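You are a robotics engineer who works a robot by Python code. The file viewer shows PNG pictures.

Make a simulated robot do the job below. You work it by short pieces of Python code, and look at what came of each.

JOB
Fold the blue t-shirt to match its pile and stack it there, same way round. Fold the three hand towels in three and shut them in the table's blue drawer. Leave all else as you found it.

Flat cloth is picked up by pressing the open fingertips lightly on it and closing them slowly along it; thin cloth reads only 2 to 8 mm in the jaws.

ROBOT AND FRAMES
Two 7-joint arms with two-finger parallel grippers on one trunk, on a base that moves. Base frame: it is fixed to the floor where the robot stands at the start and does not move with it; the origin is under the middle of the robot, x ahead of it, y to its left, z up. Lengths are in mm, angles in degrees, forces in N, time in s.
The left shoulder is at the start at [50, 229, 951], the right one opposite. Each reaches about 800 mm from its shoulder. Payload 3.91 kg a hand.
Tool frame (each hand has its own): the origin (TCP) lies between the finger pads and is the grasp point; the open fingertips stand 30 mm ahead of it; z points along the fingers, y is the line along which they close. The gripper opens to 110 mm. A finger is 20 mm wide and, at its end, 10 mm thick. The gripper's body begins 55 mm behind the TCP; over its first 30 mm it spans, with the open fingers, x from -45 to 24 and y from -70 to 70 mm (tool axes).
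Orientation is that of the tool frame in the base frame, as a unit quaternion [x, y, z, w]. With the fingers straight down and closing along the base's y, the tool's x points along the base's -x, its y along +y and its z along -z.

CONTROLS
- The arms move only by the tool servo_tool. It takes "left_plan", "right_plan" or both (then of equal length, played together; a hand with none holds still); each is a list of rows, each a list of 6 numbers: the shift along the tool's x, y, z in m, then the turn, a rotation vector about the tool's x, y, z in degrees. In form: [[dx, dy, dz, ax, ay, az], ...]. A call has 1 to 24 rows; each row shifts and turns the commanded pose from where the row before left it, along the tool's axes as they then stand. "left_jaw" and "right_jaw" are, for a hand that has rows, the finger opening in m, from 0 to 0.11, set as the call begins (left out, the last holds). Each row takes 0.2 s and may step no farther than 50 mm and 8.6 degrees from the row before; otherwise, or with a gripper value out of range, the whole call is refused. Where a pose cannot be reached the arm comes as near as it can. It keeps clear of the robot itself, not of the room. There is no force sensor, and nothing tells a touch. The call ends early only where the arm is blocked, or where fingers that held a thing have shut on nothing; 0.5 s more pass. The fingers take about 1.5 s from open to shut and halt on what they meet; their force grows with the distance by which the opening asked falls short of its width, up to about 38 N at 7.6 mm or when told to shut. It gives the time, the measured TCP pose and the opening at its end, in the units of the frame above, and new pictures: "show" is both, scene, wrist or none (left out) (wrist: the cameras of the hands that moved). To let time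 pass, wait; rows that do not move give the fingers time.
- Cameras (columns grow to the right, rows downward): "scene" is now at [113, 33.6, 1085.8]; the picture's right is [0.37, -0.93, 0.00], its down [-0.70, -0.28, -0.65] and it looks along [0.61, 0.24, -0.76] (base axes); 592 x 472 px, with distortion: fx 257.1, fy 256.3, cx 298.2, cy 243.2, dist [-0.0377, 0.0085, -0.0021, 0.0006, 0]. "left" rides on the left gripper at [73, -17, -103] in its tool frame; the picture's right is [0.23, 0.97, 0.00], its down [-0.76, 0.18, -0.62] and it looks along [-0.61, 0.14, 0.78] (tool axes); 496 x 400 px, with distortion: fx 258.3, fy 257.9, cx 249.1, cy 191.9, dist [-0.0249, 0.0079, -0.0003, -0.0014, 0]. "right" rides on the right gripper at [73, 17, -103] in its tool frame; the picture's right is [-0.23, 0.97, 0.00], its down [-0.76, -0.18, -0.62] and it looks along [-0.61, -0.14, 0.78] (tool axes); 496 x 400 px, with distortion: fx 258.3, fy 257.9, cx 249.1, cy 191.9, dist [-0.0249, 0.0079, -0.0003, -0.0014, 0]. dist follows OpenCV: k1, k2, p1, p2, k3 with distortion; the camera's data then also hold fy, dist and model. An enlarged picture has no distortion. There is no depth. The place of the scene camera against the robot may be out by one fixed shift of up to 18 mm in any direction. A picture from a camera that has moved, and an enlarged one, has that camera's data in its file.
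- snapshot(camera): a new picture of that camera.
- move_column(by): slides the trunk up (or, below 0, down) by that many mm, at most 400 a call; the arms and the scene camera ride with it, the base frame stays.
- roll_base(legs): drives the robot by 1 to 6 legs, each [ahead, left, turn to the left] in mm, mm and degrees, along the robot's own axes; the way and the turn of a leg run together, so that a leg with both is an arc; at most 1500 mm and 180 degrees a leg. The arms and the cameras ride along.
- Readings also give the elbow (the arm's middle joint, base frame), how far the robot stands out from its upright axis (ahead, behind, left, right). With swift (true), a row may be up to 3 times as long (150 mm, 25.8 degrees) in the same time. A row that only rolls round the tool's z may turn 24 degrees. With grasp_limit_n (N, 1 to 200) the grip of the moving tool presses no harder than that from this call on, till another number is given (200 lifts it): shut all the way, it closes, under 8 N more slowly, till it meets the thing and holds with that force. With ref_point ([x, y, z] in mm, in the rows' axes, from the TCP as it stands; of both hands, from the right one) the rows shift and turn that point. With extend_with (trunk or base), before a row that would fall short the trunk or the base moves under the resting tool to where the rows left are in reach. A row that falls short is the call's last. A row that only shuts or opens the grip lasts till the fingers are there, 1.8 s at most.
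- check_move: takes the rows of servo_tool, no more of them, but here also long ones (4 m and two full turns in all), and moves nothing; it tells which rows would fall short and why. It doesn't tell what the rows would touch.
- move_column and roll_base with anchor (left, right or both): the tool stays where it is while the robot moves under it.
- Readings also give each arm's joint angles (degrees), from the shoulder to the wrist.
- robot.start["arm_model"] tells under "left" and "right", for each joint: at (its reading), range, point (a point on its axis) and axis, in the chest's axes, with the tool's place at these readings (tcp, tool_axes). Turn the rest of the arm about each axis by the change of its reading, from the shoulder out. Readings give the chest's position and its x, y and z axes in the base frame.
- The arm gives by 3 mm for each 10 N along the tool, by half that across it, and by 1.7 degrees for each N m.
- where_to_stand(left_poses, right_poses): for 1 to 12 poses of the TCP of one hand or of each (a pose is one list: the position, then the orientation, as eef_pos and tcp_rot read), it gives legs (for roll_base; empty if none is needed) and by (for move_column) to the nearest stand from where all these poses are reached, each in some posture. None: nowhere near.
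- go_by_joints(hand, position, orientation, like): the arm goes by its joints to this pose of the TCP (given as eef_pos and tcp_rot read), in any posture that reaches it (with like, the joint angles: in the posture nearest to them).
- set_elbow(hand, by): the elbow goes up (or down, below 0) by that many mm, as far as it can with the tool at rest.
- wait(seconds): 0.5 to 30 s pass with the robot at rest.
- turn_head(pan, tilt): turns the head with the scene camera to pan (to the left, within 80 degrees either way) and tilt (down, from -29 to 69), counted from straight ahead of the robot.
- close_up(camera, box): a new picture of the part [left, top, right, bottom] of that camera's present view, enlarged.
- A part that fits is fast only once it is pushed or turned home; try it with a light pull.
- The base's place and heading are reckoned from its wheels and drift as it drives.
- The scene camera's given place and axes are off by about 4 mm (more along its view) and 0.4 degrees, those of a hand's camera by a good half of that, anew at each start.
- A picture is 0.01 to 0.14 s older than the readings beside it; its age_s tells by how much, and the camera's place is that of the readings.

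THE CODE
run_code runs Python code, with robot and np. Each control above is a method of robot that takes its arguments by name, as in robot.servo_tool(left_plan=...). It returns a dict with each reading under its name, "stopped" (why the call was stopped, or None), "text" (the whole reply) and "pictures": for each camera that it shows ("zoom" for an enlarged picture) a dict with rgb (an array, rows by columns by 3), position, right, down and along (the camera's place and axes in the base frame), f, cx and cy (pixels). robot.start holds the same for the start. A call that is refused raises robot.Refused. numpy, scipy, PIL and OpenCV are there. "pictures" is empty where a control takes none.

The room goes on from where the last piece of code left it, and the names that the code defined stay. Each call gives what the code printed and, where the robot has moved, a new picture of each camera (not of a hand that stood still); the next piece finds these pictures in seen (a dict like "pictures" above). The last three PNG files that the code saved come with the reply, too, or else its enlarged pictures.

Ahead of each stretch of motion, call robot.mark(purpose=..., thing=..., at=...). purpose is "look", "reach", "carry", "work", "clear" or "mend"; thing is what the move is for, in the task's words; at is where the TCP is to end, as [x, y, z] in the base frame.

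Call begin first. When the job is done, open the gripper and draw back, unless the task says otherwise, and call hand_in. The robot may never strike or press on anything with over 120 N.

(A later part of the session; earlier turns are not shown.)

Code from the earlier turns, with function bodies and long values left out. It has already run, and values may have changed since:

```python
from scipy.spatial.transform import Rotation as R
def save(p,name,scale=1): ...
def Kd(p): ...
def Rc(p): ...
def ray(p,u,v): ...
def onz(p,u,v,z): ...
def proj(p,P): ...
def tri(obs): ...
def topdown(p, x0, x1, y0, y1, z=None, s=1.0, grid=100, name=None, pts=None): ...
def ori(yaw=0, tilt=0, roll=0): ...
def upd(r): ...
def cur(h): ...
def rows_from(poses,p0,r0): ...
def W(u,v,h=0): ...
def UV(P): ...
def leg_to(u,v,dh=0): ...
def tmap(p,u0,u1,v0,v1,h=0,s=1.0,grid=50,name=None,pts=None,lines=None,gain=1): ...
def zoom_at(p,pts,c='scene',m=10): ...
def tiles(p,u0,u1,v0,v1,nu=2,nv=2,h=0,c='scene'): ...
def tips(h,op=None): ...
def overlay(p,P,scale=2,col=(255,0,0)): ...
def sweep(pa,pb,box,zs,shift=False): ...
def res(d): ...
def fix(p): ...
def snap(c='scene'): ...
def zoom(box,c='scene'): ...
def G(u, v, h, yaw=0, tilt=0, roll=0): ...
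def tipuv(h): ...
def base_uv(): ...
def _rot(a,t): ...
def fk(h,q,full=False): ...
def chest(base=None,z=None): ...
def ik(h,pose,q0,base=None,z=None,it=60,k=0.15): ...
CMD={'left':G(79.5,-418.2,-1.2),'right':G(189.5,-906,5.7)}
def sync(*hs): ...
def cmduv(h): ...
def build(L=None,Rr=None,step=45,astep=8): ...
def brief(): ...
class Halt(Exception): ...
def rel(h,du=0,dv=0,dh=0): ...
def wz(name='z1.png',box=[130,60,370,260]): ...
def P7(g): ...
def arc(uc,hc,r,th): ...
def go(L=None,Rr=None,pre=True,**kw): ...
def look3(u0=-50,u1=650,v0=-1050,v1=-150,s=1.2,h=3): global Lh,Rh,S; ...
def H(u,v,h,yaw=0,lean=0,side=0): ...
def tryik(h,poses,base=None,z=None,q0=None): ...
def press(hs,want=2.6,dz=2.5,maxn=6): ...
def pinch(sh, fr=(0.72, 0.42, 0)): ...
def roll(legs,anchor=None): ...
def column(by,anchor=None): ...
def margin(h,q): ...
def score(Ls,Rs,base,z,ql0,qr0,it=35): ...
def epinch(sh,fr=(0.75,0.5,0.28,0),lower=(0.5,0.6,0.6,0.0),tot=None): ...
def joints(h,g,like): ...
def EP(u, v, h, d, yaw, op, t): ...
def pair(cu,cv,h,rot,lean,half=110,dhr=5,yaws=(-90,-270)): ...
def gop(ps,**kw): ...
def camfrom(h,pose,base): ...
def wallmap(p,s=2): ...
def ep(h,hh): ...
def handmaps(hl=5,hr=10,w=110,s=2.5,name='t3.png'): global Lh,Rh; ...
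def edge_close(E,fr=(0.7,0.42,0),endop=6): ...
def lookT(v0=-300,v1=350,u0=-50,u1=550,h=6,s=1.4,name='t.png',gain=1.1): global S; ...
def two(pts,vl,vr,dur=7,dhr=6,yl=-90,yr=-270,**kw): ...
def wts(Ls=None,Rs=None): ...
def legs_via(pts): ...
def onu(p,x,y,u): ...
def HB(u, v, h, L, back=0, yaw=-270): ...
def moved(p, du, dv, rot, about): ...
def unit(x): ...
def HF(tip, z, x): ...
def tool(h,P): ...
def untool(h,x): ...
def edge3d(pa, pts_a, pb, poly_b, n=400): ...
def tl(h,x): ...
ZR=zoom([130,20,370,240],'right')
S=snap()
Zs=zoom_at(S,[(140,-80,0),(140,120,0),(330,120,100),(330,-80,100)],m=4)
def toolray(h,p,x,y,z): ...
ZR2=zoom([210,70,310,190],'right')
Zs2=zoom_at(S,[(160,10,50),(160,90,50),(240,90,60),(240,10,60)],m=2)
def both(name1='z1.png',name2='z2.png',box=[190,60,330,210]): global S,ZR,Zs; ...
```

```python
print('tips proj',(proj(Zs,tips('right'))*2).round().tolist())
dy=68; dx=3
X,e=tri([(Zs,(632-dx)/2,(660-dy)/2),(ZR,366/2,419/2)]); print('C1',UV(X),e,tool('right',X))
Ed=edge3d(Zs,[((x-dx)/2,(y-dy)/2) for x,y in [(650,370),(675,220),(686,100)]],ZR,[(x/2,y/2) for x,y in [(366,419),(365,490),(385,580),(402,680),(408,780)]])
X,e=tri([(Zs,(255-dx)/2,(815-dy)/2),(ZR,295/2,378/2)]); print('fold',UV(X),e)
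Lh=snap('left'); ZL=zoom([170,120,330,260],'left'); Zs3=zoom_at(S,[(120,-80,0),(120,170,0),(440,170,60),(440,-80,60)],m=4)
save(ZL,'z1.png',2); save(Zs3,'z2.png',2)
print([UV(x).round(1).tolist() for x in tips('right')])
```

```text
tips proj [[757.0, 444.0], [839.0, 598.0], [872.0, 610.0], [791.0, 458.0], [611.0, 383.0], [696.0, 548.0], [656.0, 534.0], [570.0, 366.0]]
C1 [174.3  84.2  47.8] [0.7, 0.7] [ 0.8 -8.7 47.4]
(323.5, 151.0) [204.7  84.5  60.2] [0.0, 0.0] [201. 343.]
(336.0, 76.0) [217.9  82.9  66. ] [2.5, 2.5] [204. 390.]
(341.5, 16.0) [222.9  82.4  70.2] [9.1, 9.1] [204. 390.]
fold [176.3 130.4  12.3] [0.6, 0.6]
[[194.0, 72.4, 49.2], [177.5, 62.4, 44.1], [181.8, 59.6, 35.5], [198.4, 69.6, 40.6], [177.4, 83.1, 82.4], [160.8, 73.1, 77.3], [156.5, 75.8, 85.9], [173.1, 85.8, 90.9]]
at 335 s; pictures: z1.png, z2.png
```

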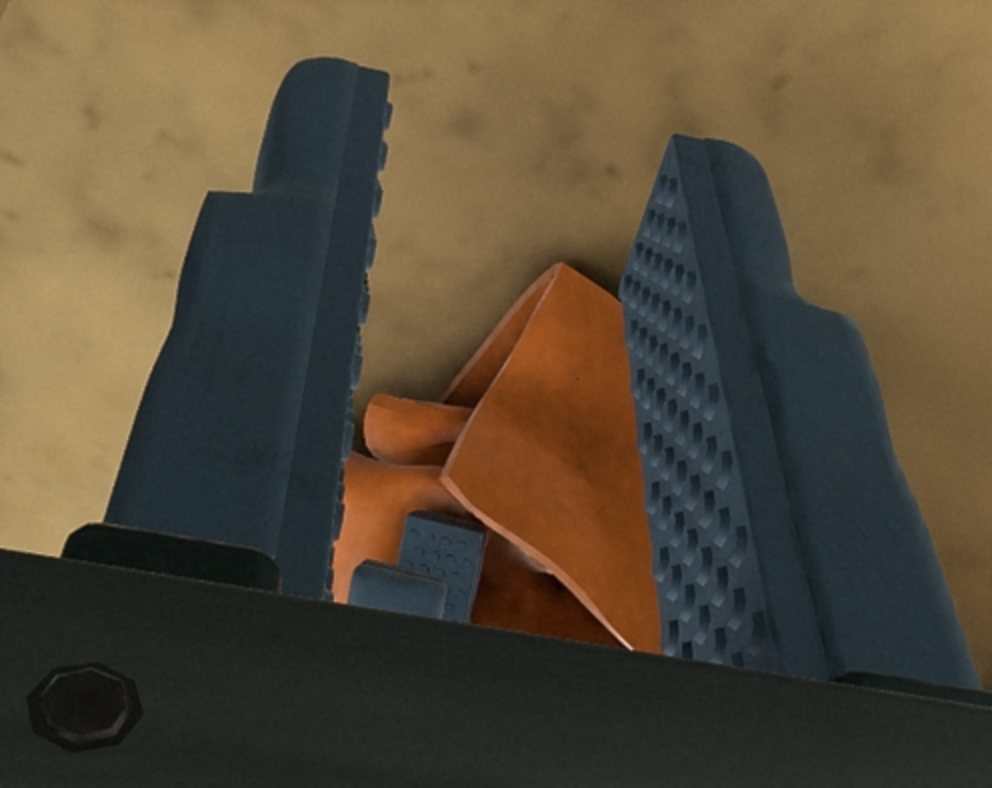

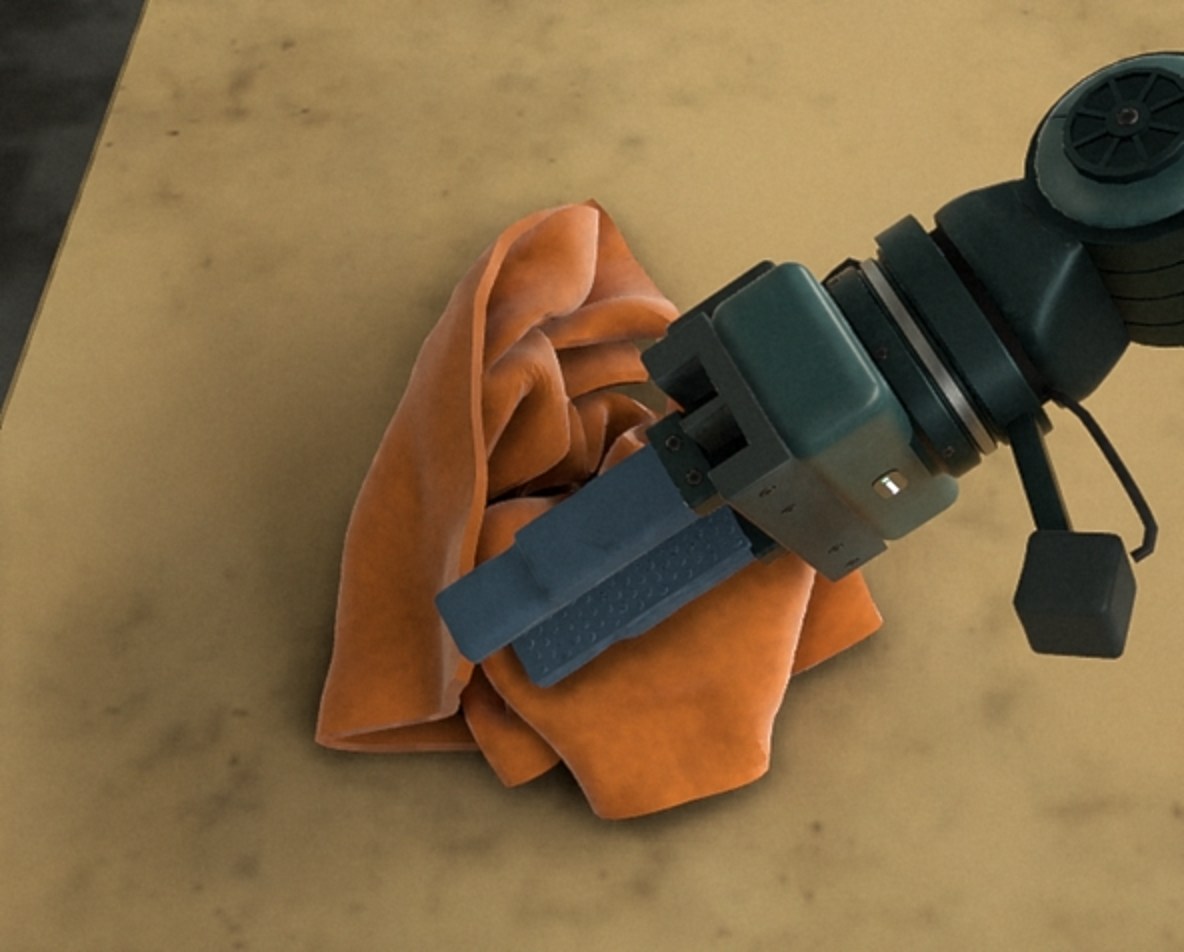

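```python
e2=unit([0.93,0,0.37]); nn=unit([-0.15,0.9,0.4]); nn=unit(nn-e2*(nn@e2)); e1=np.cross(nn,e2); print(e1,nn)
op=38.6
Q=np.array([199,79,43.])
g=HF(Q+op/2*nn,e1,-e2)
p0,q0=CMD['right']; qm=q0*R.from_rotvec((q0.inv()*g[1]).as_rotvec()*0.75)
mid=(W(192,68,55)-qm.apply([0,-op/2,30]),qm)
go(Rr=[mid,g],step=[25,12])
both(box=[180,50,340,230])
```

```text
[ 0.3  0.4 -0.8] [-0.2  0.9  0.4]
left tip [ 89.3 214.4 169.9] cmd [ 89.4 214.2 170. ] dang 0.1 open 28.0 q [91, 58, -90, 129, 92, -90, 2]
right tip [195.5  96.2  51.3] cmd [195.9  96.4  50.7] dang 0.2 open 38.6 q [57, 17, -80, 101, 42, -66, 80]
t 337.6 base [-249.9    5.9] 1.4 chest z 1180.8 stopped None
tips proj [[907.0, 430.0], [895.0, 613.0], [985.0, 625.0], [996.0, 442.0], [552.0, 379.0], [535.0, 568.0], [439.0, 555.0], [457.0, 366.0]]
at 338 s; pictures: scene, right, z1.png, z2.png
```

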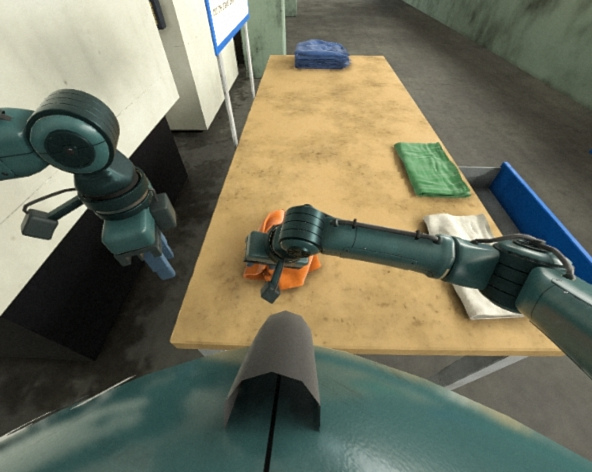

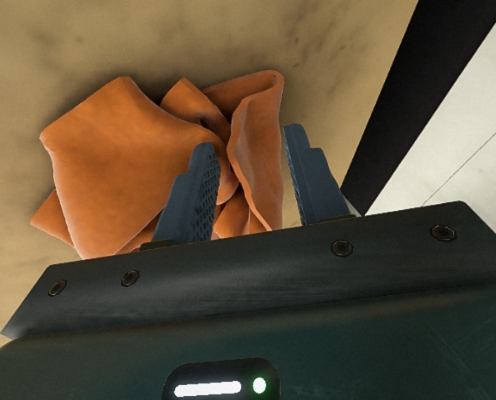

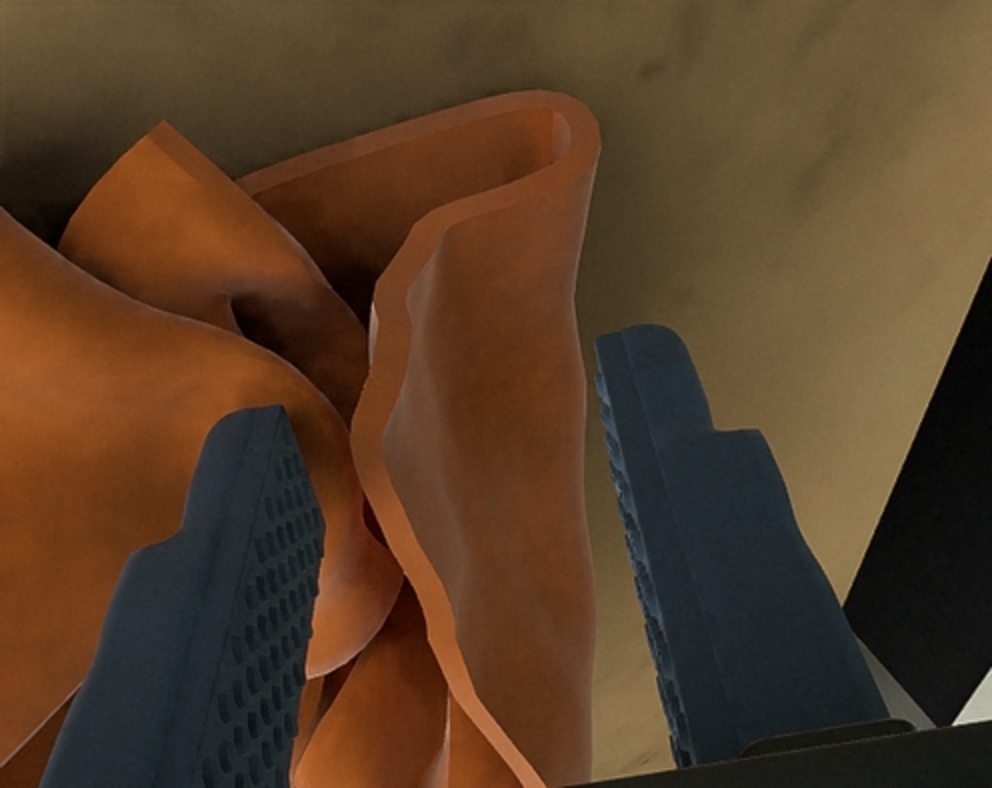

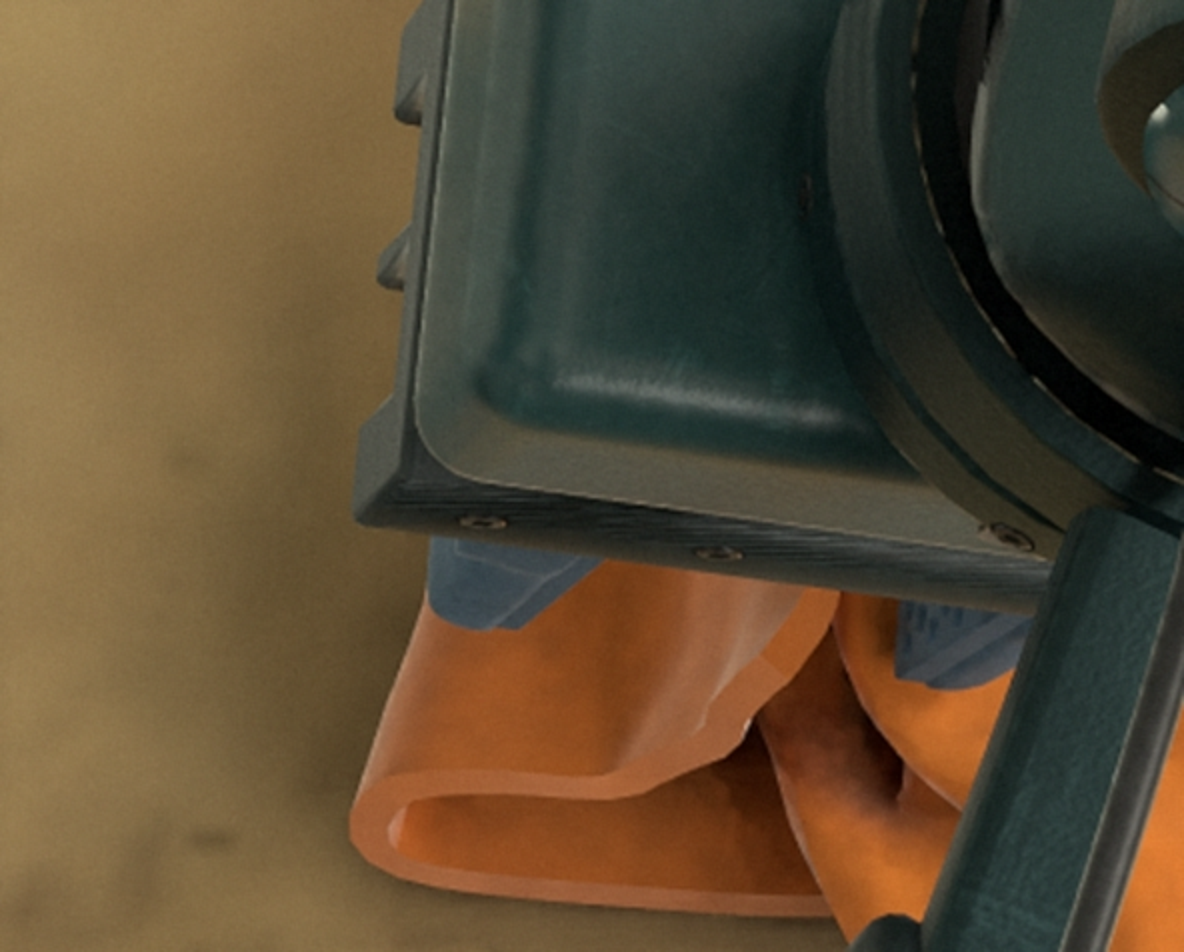

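```python
dy=63; dx=-5
X,e=tri([(Zs,(773-dx)/2,(667-dy)/2),(ZR,388/2,385/2)]); print('C1',UV(X),e,tool('right',X))
Ed=edge3d(Zs,[((x-dx)/2,(y-dy)/2) for x,y in [(800,630),(820,598)]],ZR,[(x/2,y/2) for x,y in [(388,385),(370,440),(378,490),(425,580),(440,640)]])
print([tool('right',x).round(1) for x in Ed])
Ed=edge3d(Zs,[((x-dx)/2,(y-dy)/2) for x,y in [(730,725),(680,760),(620,783)]],ZR,[(x/2,y/2) for x,y in [(388,385),(388,300),(430,222),(500,195)]])
print([tool('right',x).round(1) for x in Ed])
Ed=edge3d(Zs,[((x-dx)/2,(y-dy)/2) for x,y in [(845,650),(880,730),(950,795)]],ZR,[(x/2,y/2) for x,y in [(100,280),(240,335),(310,380),(350,440),(365,520),(400,570)]])
print([tool('right',x).round(1) for x in Ed])
for x,y in [(370,440),(378,490),(425,580),(440,640)]: print([toolray('right',ZR,x/2,y/2,z).round(1)[:2].tolist() for z in (15,20,25,30)])
```

```text
C1 [186.3  90.4  45.3] [0.2, 0.2] [10.8 -6.2 29.5]
(402.5, 283.5) [190.4  87.8  46.4] [0.0, 0.0] [188. 210.]
(412.5, 267.5) [193.3  85.8  48.1] [0.0, 0.0] [186. 225.]
[array([ 6.6, -8.8, 28.8]), array([  3.2, -10.3,  27.6])]
(367.5, 331.0) [186.   95.7  35.1] [0.0, 0.0] [194. 161.]
(342.5, 348.5) [187.3 102.3  26.2] [0.0, 0.0] [201. 137.]
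(312.5, 360.0) [190.4 110.3  16.9] [0.0, 0.0] [212. 117.]
[array([14.9, -5.4, 40.2]), array([16.9, -3.3, 50.9]), array([17.6, -0.2, 63.2])]
(425.0, 293.5) [210.3  88.1  14.5] [0.0, 0.0] [152. 188.]
(442.5, 333.5) [189.5  80.7  29.6] [0.0, 0.0] [138. 179.]
(477.5, 366.0) [191.2  74.6  14.8] [0.0, 0.0] [ 99. 159.]
[array([ -0.1, -24.3,  62.4]), array([ 13.6, -21.7,  39.6]), array([ 17.5, -33.4,  50. ])]
[[11.3, -7.6], [8.7, -8.6], [6.0, -9.6], [3.4, -10.6]]
[[4.4, -8.5], [1.5, -9.5], [-1.5, -10.6], [-4.4, -11.6]]
[[-10.3, -6.1], [-13.8, -7.1], [-17.4, -8.0], [-21.0, -8.9]]
[[-20.6, -6.5], [-24.6, -7.5], [-28.6, -8.5], [-32.6, -9.4]]
at 338 s; pictures: none, as the robot has not moved
```

```python
nn=unit([-0.03,1,0.07]); nn=unit(nn-e2*(nn@e2)); e1=np.cross(nn,e2)
P0=np.array([196,81,49.6])
g1=HF(P0+3*e1+op/2*nn,e1,-e2); g2=HF(P0+20*e1+op/2*nn,e1,-e2)
go(Rr=[g1,g2],step=[20,9])
ZR=zoom([180,50,340,230],'right'); ZL=zoom([170,120,330,260],'left'); save(ZR,'z1.png',2); save(ZL,'z2.png',2)
```

```text
left tip [ 89.4 214.2 170. ] cmd [ 89.4 214.2 170. ] dang 0.1 open 28.0 q [91, 58, -90, 129, 92, -90, 2]
right tip [202.6 101.4  33.6] cmd [202.8 101.8  32.4] dang 0.2 open 38.6 q [62, 2, -85, 88, 41, -86, 84]
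t 339.1 base [-249.9    5.9] 1.4 chest z 1180.8 stopped None
at 340 s; pictures: scene, right, z1.png, z2.png
```

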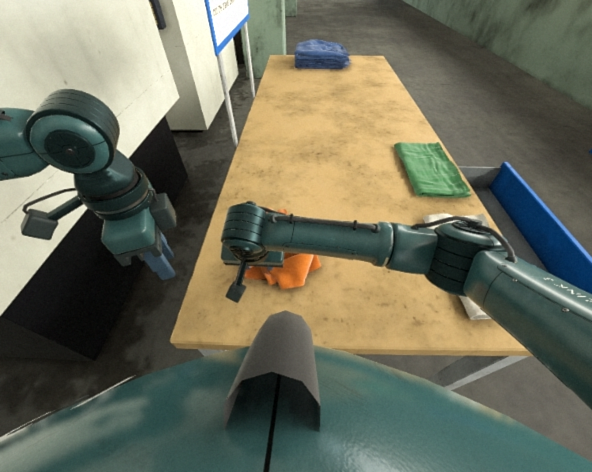

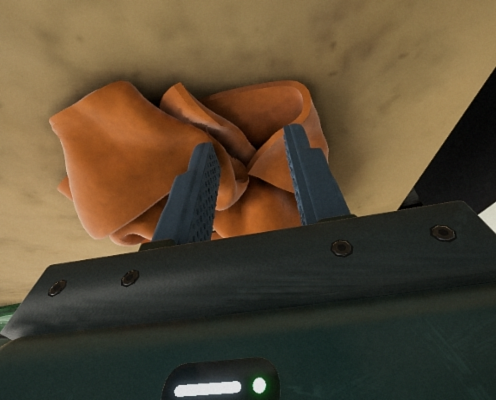

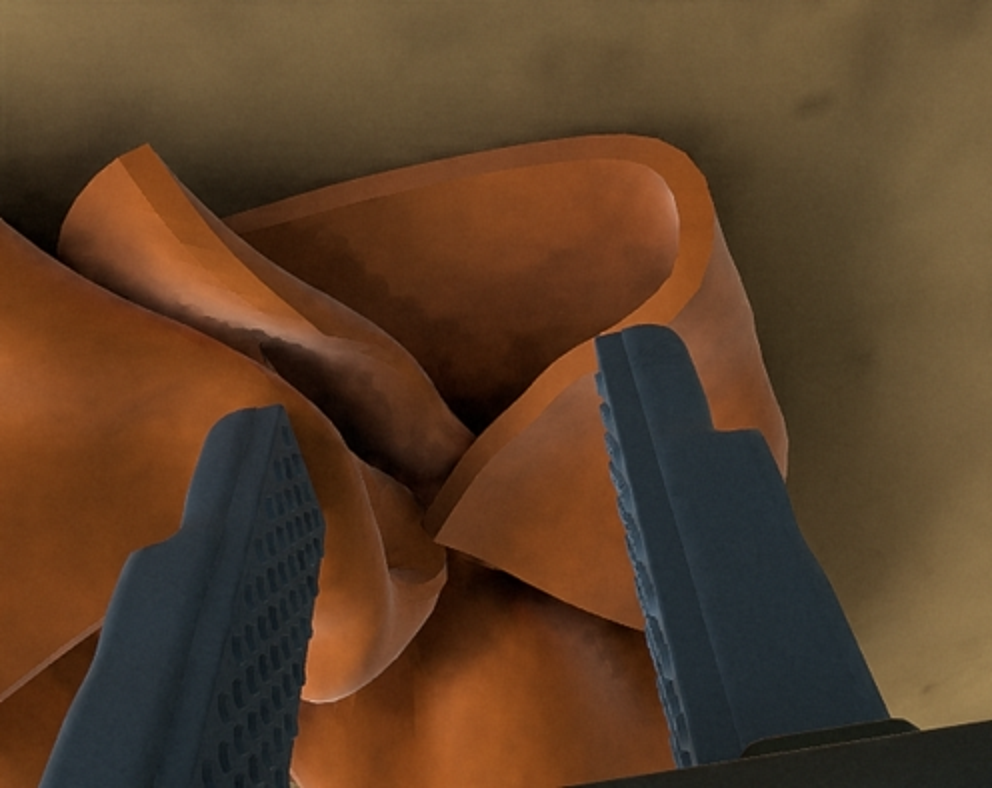

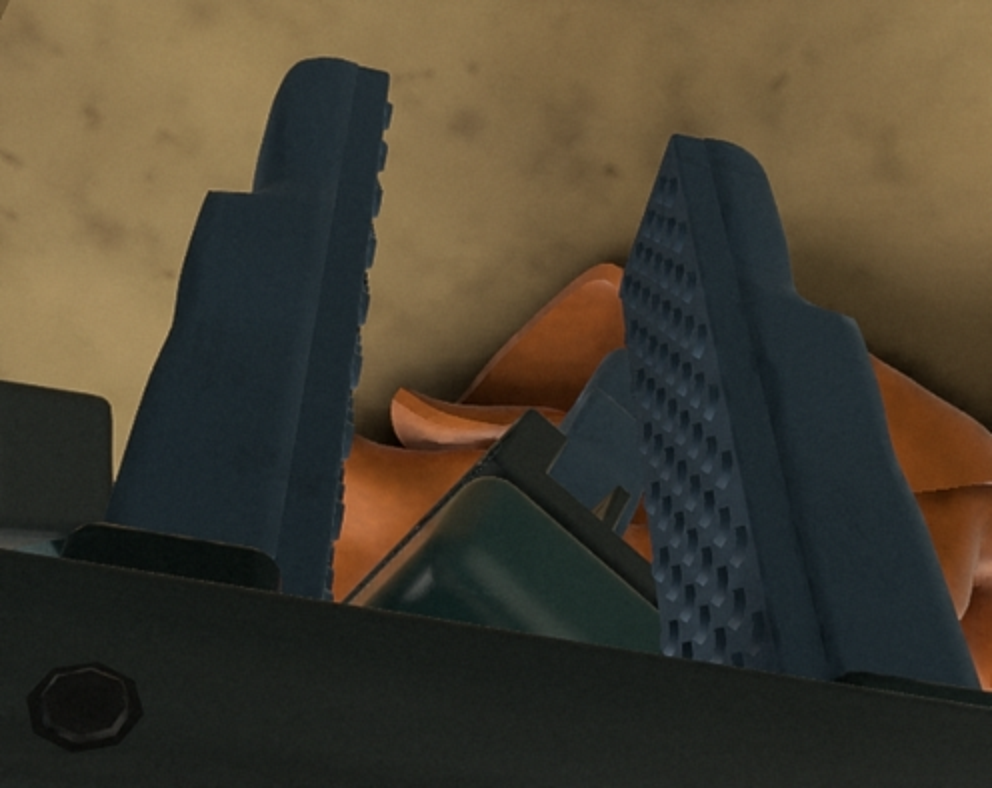

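```python
robot.mark(purpose='mend',thing="the orange hand towel",at=[float(x) for x in H(190,-130,140,-230)[0]])
p1=rel('right',-12,-3,45)
go(Rr=[p1,H(185,-130,140,-325,10)])
S=snap(); Zs=zoom_at(S,[(110,-80,0),(110,250,0),(450,250,60),(450,-80,60)],m=4); save(Zs,'z2.png',2)
Rh=snap('right'); Lh=snap('left')
```

```text
left tip [ 89.3 214.3 169.8] cmd [ 89.4 214.2 170. ] dang 0.1 open 28.0 q [91, 58, -90, 129, 92, -90, 2]
right tip [ 184.5 -130.5  141.1] cmd [ 185. -130.  140.] dang 0.4 open 38.6 q [73, 42, -75, 116, 71, -96, 38]
t 341.6 base [-249.9    5.9] 1.4 chest z 1181.0 stopped None
at 342 s; pictures: scene, right, z2.png
```

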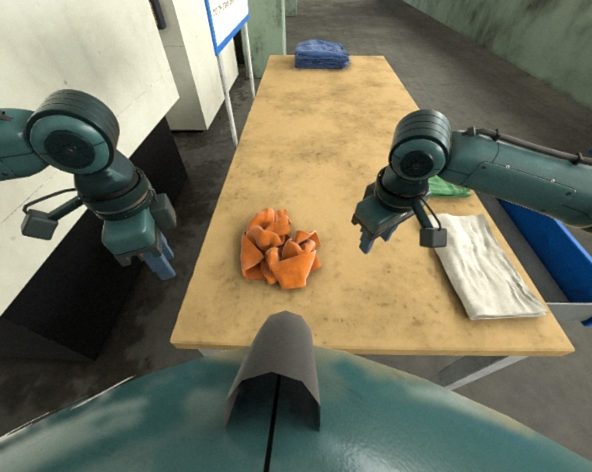

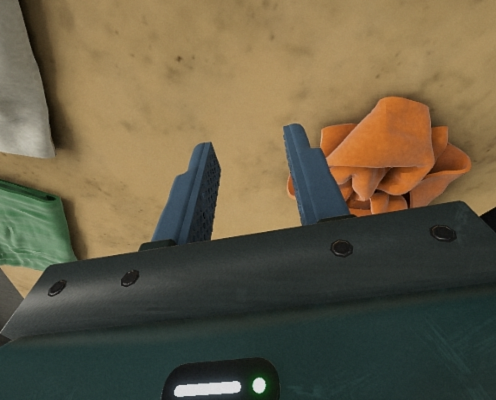

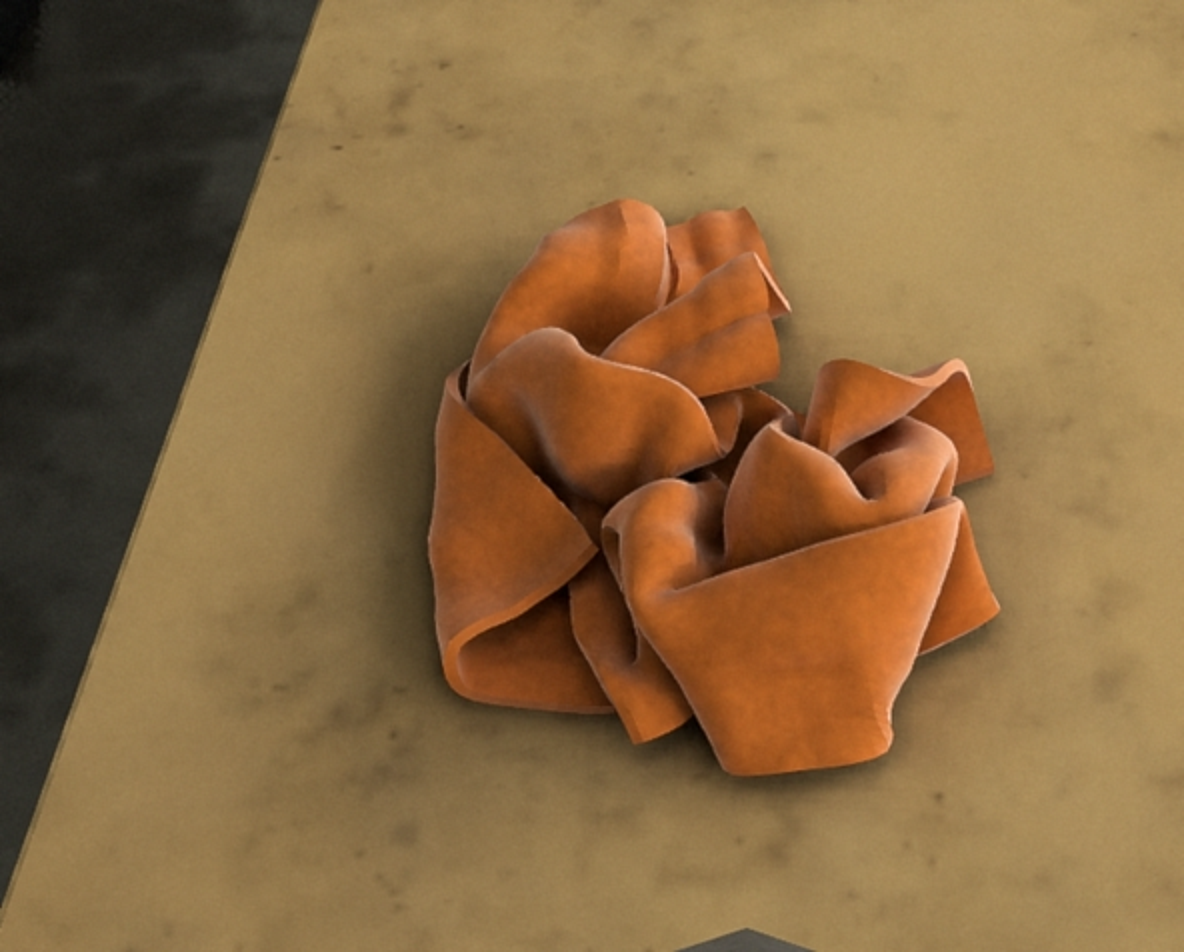

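```python
ZR=zoom([290,80,450,210],'right'); save(ZR,'z1.png',2)
Zs=zoom_at(S,[(150,-70,0),(150,70,0),(310,70,40),(310,-70,40)],m=2); save(Zs,'z2.png',2)
save(np.hstack([tmap(Zs,140,320,-90,70,h=3,s=4,grid=20),tmap(ZR,140,320,-90,70,h=9,s=4,grid=20)]),'t.png')
```

```text
at 342 s; pictures: z1.png, z2.png, t.png
```

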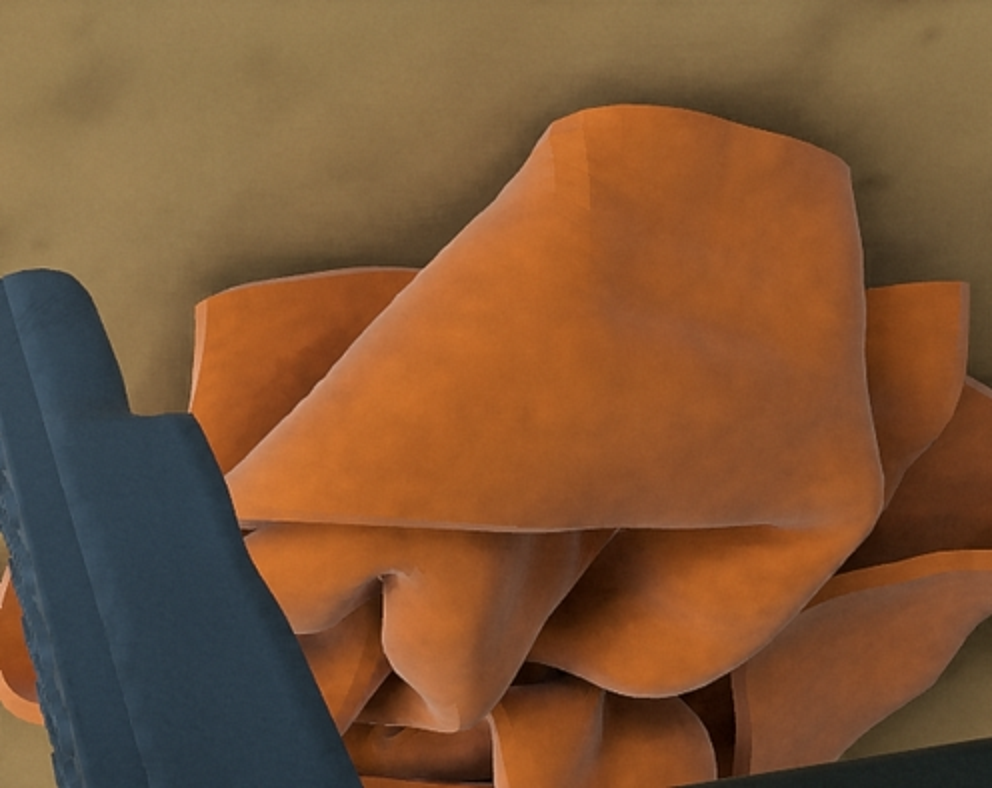

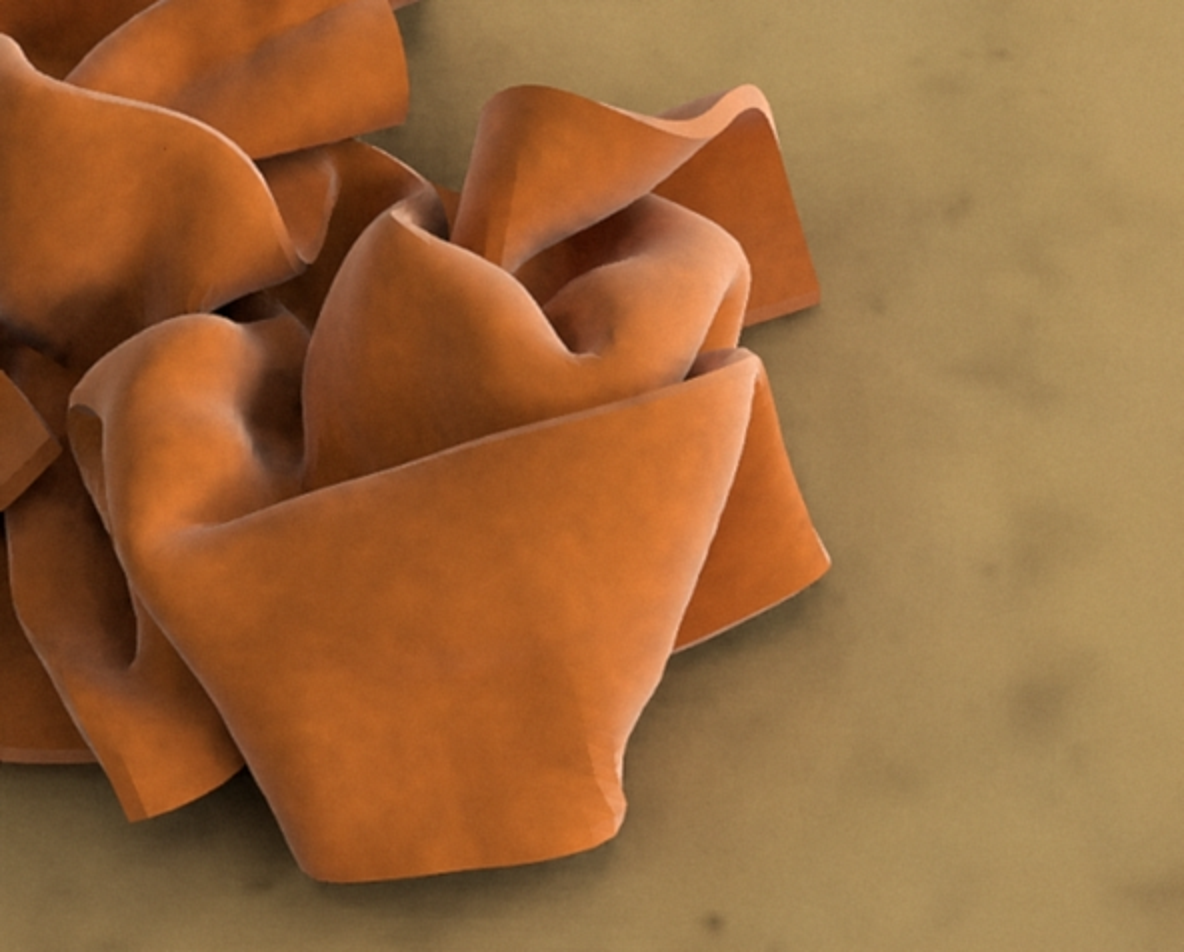

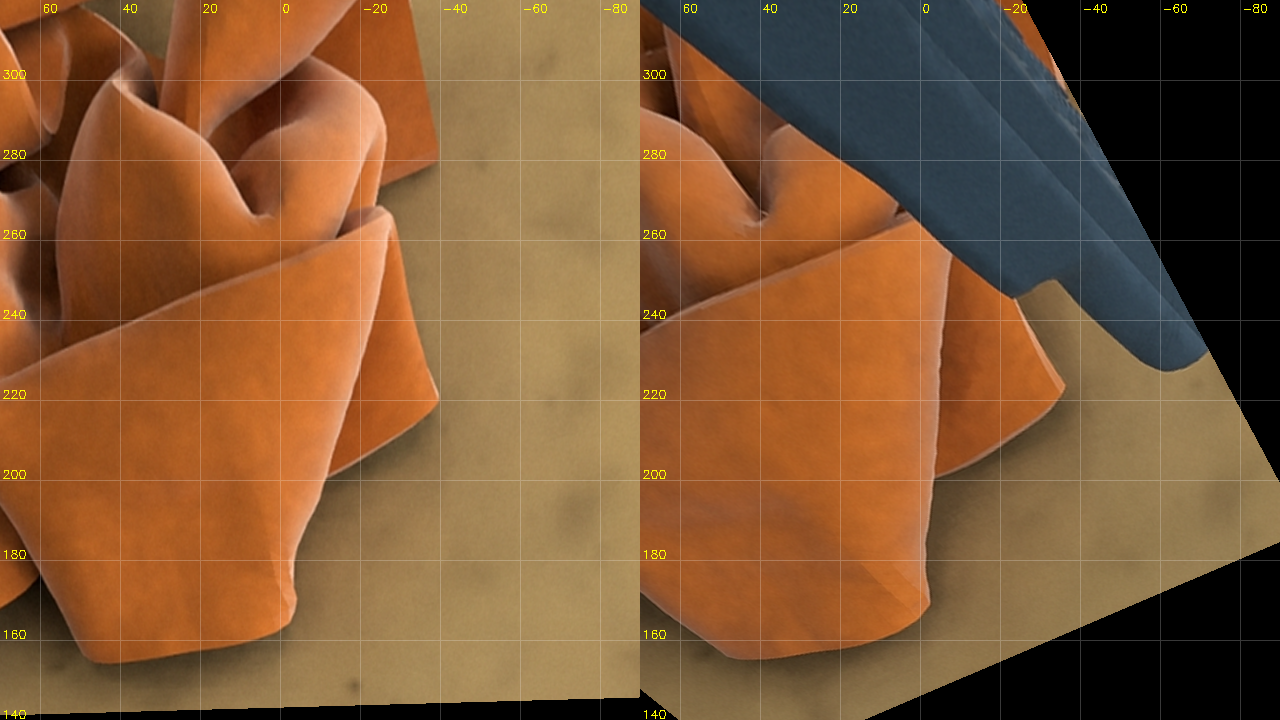

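```python
E={'right':dict(u=221,v=-29,d=(-0.1,-1),yaw=-6,op=38,t0=6,t1=12)}
robot.mark(purpose='reach',thing="a corner of the orange hand towel",at=[float(x) for x in ep('right',7)[0]])
go(Rr=[ep('right',52)],rj=38)
ZR=zoom([150,30,350,230],'right'); save(ZR,'z1.png',2)
save(tmap(ZR,160,280,-90,30,h=10,s=6,grid=10,pts=[UV(x) for x in tips('right')]),'t.png')
```

```text
left tip [ 89.3 214.1 170. ] cmd [ 89.4 214.2 170. ] dang 0.1 open 28.0 q [91, 58, -90, 129, 92, -90, 2]
right tip [219.2 -47.9  50. ] cmd [219.1 -47.8  50. ] dang 0.3 open 38.6 q [64, 25, -75, 91, 69, -88, 70]
t 343.2 base [-249.9    5.9] 1.4 chest z 1181.1 stopped None
at 343 s; pictures: scene, right, z1.png, t.png
```

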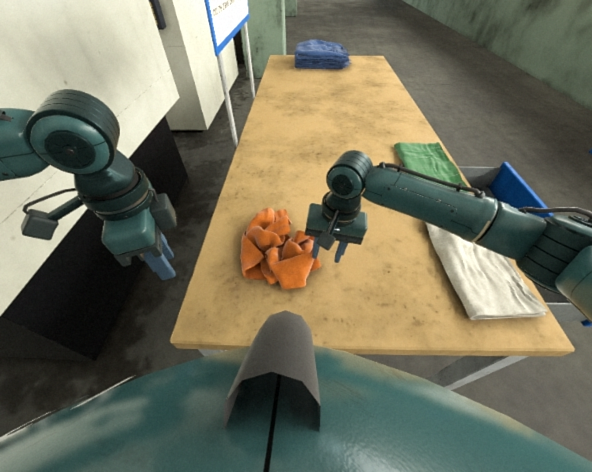

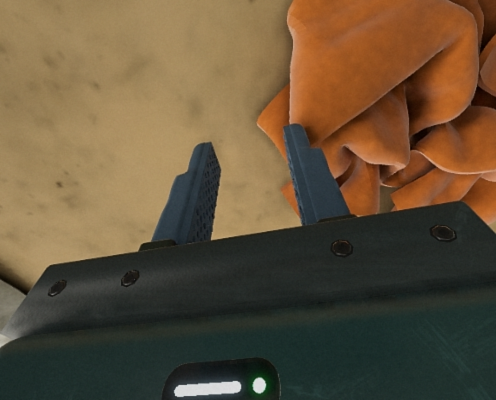

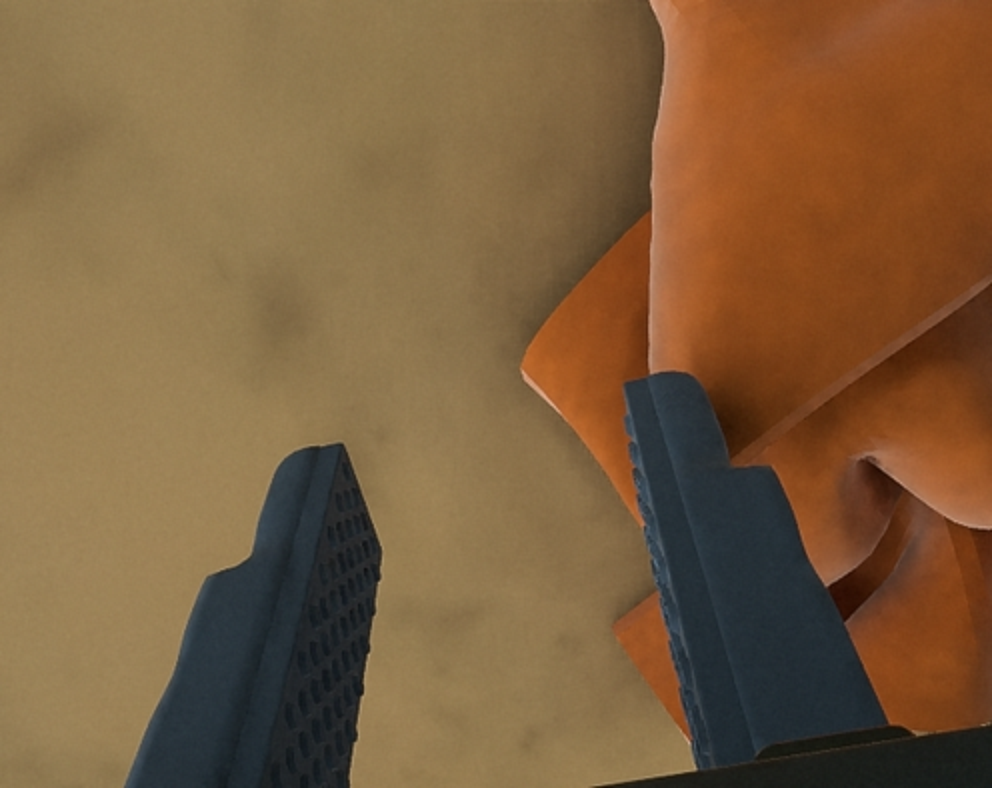

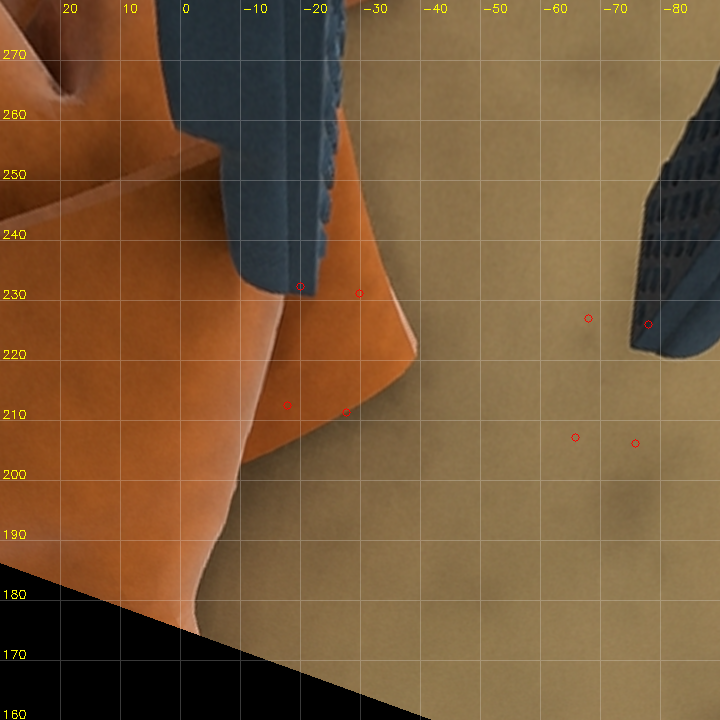

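```python
def epv(v,hh): e=E['right']; return EP(e['u'],v,hh,e['d'],e['yaw'],e['op'],e['t0'])
E['right'].update(u=222.5,v=-14.5)
go(Rr=[epv(-29,31),epv(-21,22),epv(-14.5,17),epv(-14.5,7)],step=[25,12,10,6],quiet=True)
press(['right'],want=3)
ZR=zoom([150,30,350,230],'right'); save(ZR,'z1.png',2)
```

```text
STOPPED/OFF None 12.467286553351581 
 time: 344.7
left_eef_pos: [1223.9, 652.6, 999.6]
left_tcp_rot: [0.969, 0.245, -0.002, 0.0]
left_opening: 28.0
left_joint angles: [91.3, 58.0, -89.9, 128.9, 91.5, -90.3, 1.7]
left_elbow: [1483.9, 803.0, 1185.9]
right_eef_pos: [988.0, 492.9, 846.2]
right_tcp_rot: [0.706, 0.705, 0.042, 0.048]
right_opening: 38.2
right_joint angles: [60.7, 22.3, -76.2, 86.8, 65.2, -83.3, 68.7]
right_elbow: [691.9, 619.1, 1042.0]
right joints allow a turn about the tool's z of: [140.0, -240.0]
trunk travel left (down, up): [-401.0, 102.0]
robot x, y, heading: [981.0, 966.5, -82.5]
stands out: [520.0, 300.0, 540.0, 390.0]
chest position: [975.8, 970.6, 1181.6]
chest axes: [[0.1321, -0.9912, 0.002], [0.9912, 0.1321, 0.0005], [-0.0008, 0.0019, 1.0]]
head pan, tilt: [0.1, 50.0]
left tip [ 87.9 213.9 170.6] cmd [ 89.4 214.2 170. ] dang 0.2 open 28.0 q [91, 58, -90, 129, 92, -90, 2]
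right tip [222.3 -33.8  17.4] cmd [220.6 -33.3   5. ] dang 1.4 open 38.2 q [61, 22, -76, 87, 65, -83, 69]
t 344.7 base [-250.1    5.8] 1.4 chest z 1181.6 stopped None
Traceback (most recent call last):
  File "code132", line 3, in <module>
    go(Rr=[epv(-29,31),epv(-21,22),epv(-14.5,17),epv(-14.5,7)],step=[25,12,10,6],quiet=True)
    ~~^^^^^^^^^^^^^^^^^^^^^^^^^^^^^^^^^^^^^^^^^^^^^^^^^^^^^^^^^^^^^^^^^^^^^^^^^^^^^^^^^^^^^^
  File "code28", line 10, in go
    return _go(L,Rr,**kw)
  File "code21", line 43, in go
    print('STOPPED/OFF',r['stopped'],err,'\n',r['text']); brief(); sync(*P.keys()); raise Halt()
                                                                                    ^^^^^^^^^^^^
Halt
at 345 s; pictures: scene, right
```

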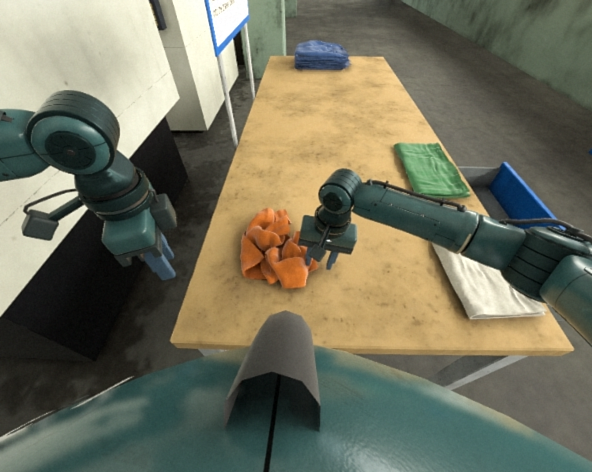

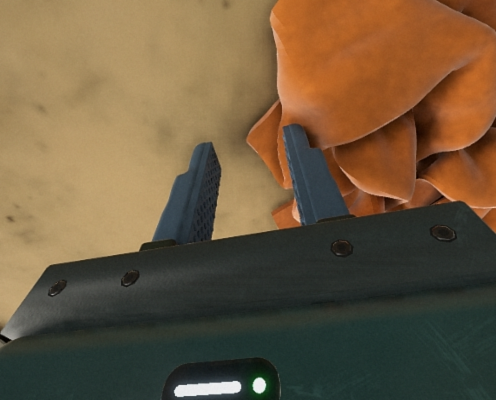

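```python
CMD['right']=epv(-14.5,7)
ZR=zoom([200,60,340,230],'right'); save(ZR,'z1.png',2)
S=snap(); Zs=zoom_at(S,[(170,-70,0),(170,50,0),(290,50,40),(290,-70,40)],m=2); save(Zs,'z2.png',2)
brief()
```

```text
left tip [ 87.9 213.9 170.6] cmd [ 89.4 214.2 170. ] dang 0.2 open 28.0 q [91, 58, -90, 129, 92, -90, 2]
right tip [222.3 -33.8  17.4] cmd [220.6 -33.3   5. ] dang 1.4 open 38.2 q [61, 22, -76, 87, 65, -83, 69]
t 344.7 base [-250.1    5.8] 1.4 chest z 1181.6 stopped None
at 345 s; pictures: z1.png, z2.png
```

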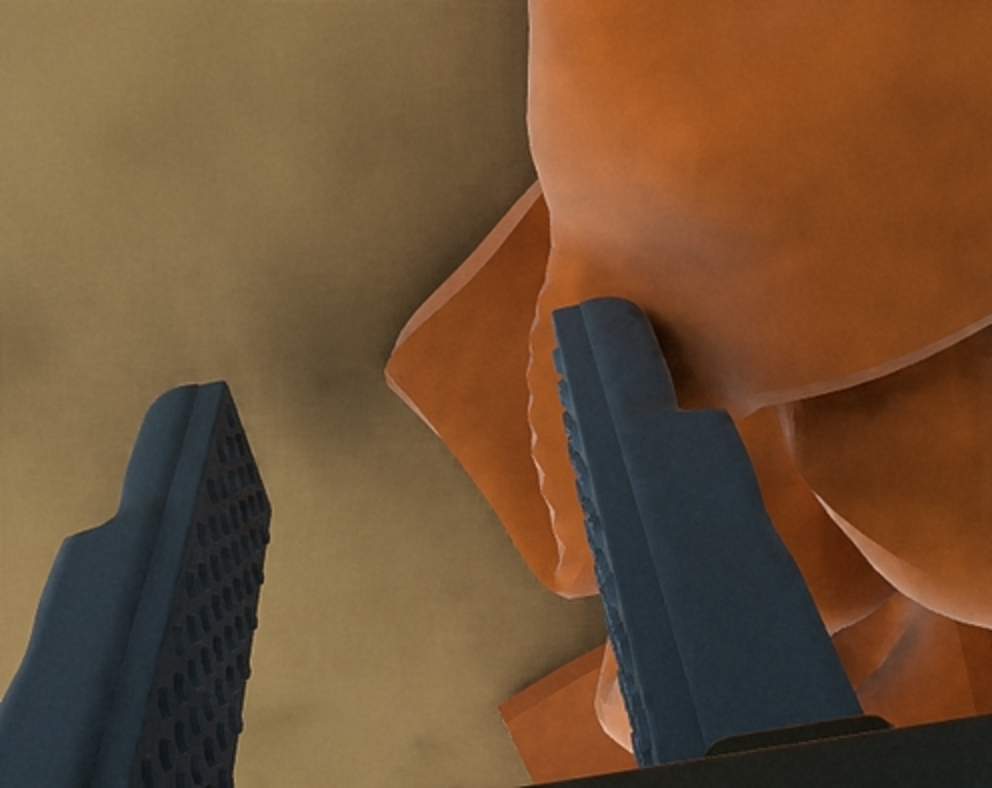

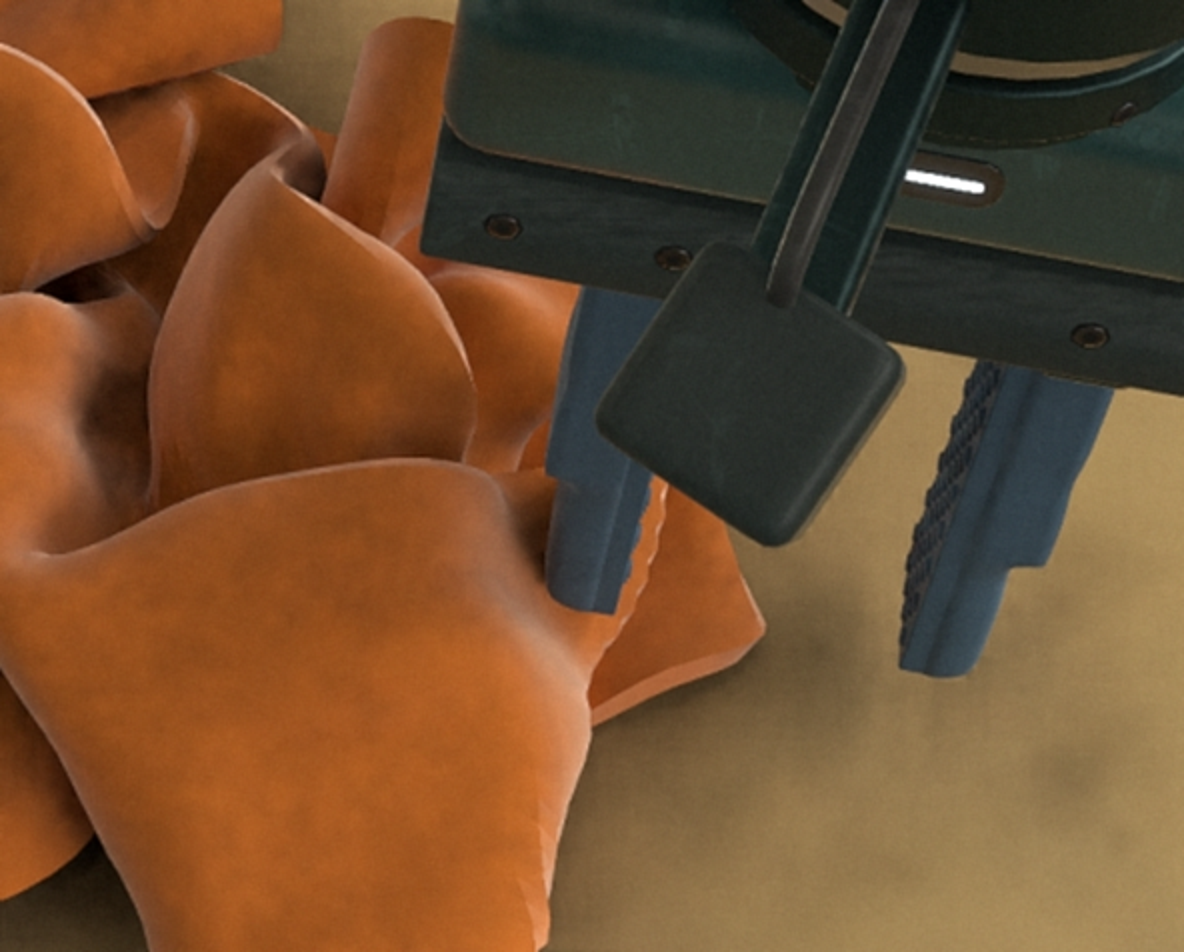

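```python
robot.mark(purpose='mend',thing="the fold over the orange towel's corner",at=[float(x) for x in epv(25,30)[0]])
go(Rr=[epv(-14.5,27),epv(24,29),epv(20,50),epv(-20,56)],step=[20,14,21,40])
ZR=zoom([150,30,350,230],'right'); save(ZR,'z1.png',2)
save(tmap(ZR,160,280,-80,40,h=11,s=6,grid=10,pts=[UV(x) for x in tips('right')]),'t.png')
```

```text
left tip [ 89.4 214.5 170.2] cmd [ 89.4 214.2 170. ] dang 0.1 open 28.0 q [91, 58, -90, 129, 92, -90, 2]
right tip [220.5 -38.9  54.9] cmd [220.6 -38.8  54. ] dang 0.2 open 38.6 q [64, 23, -75, 90, 68, -89, 70]
t 346.8 base [-249.9    5.9] 1.4 chest z 1181.3 stopped None
at 347 s; pictures: scene, right, z1.png, t.png
```

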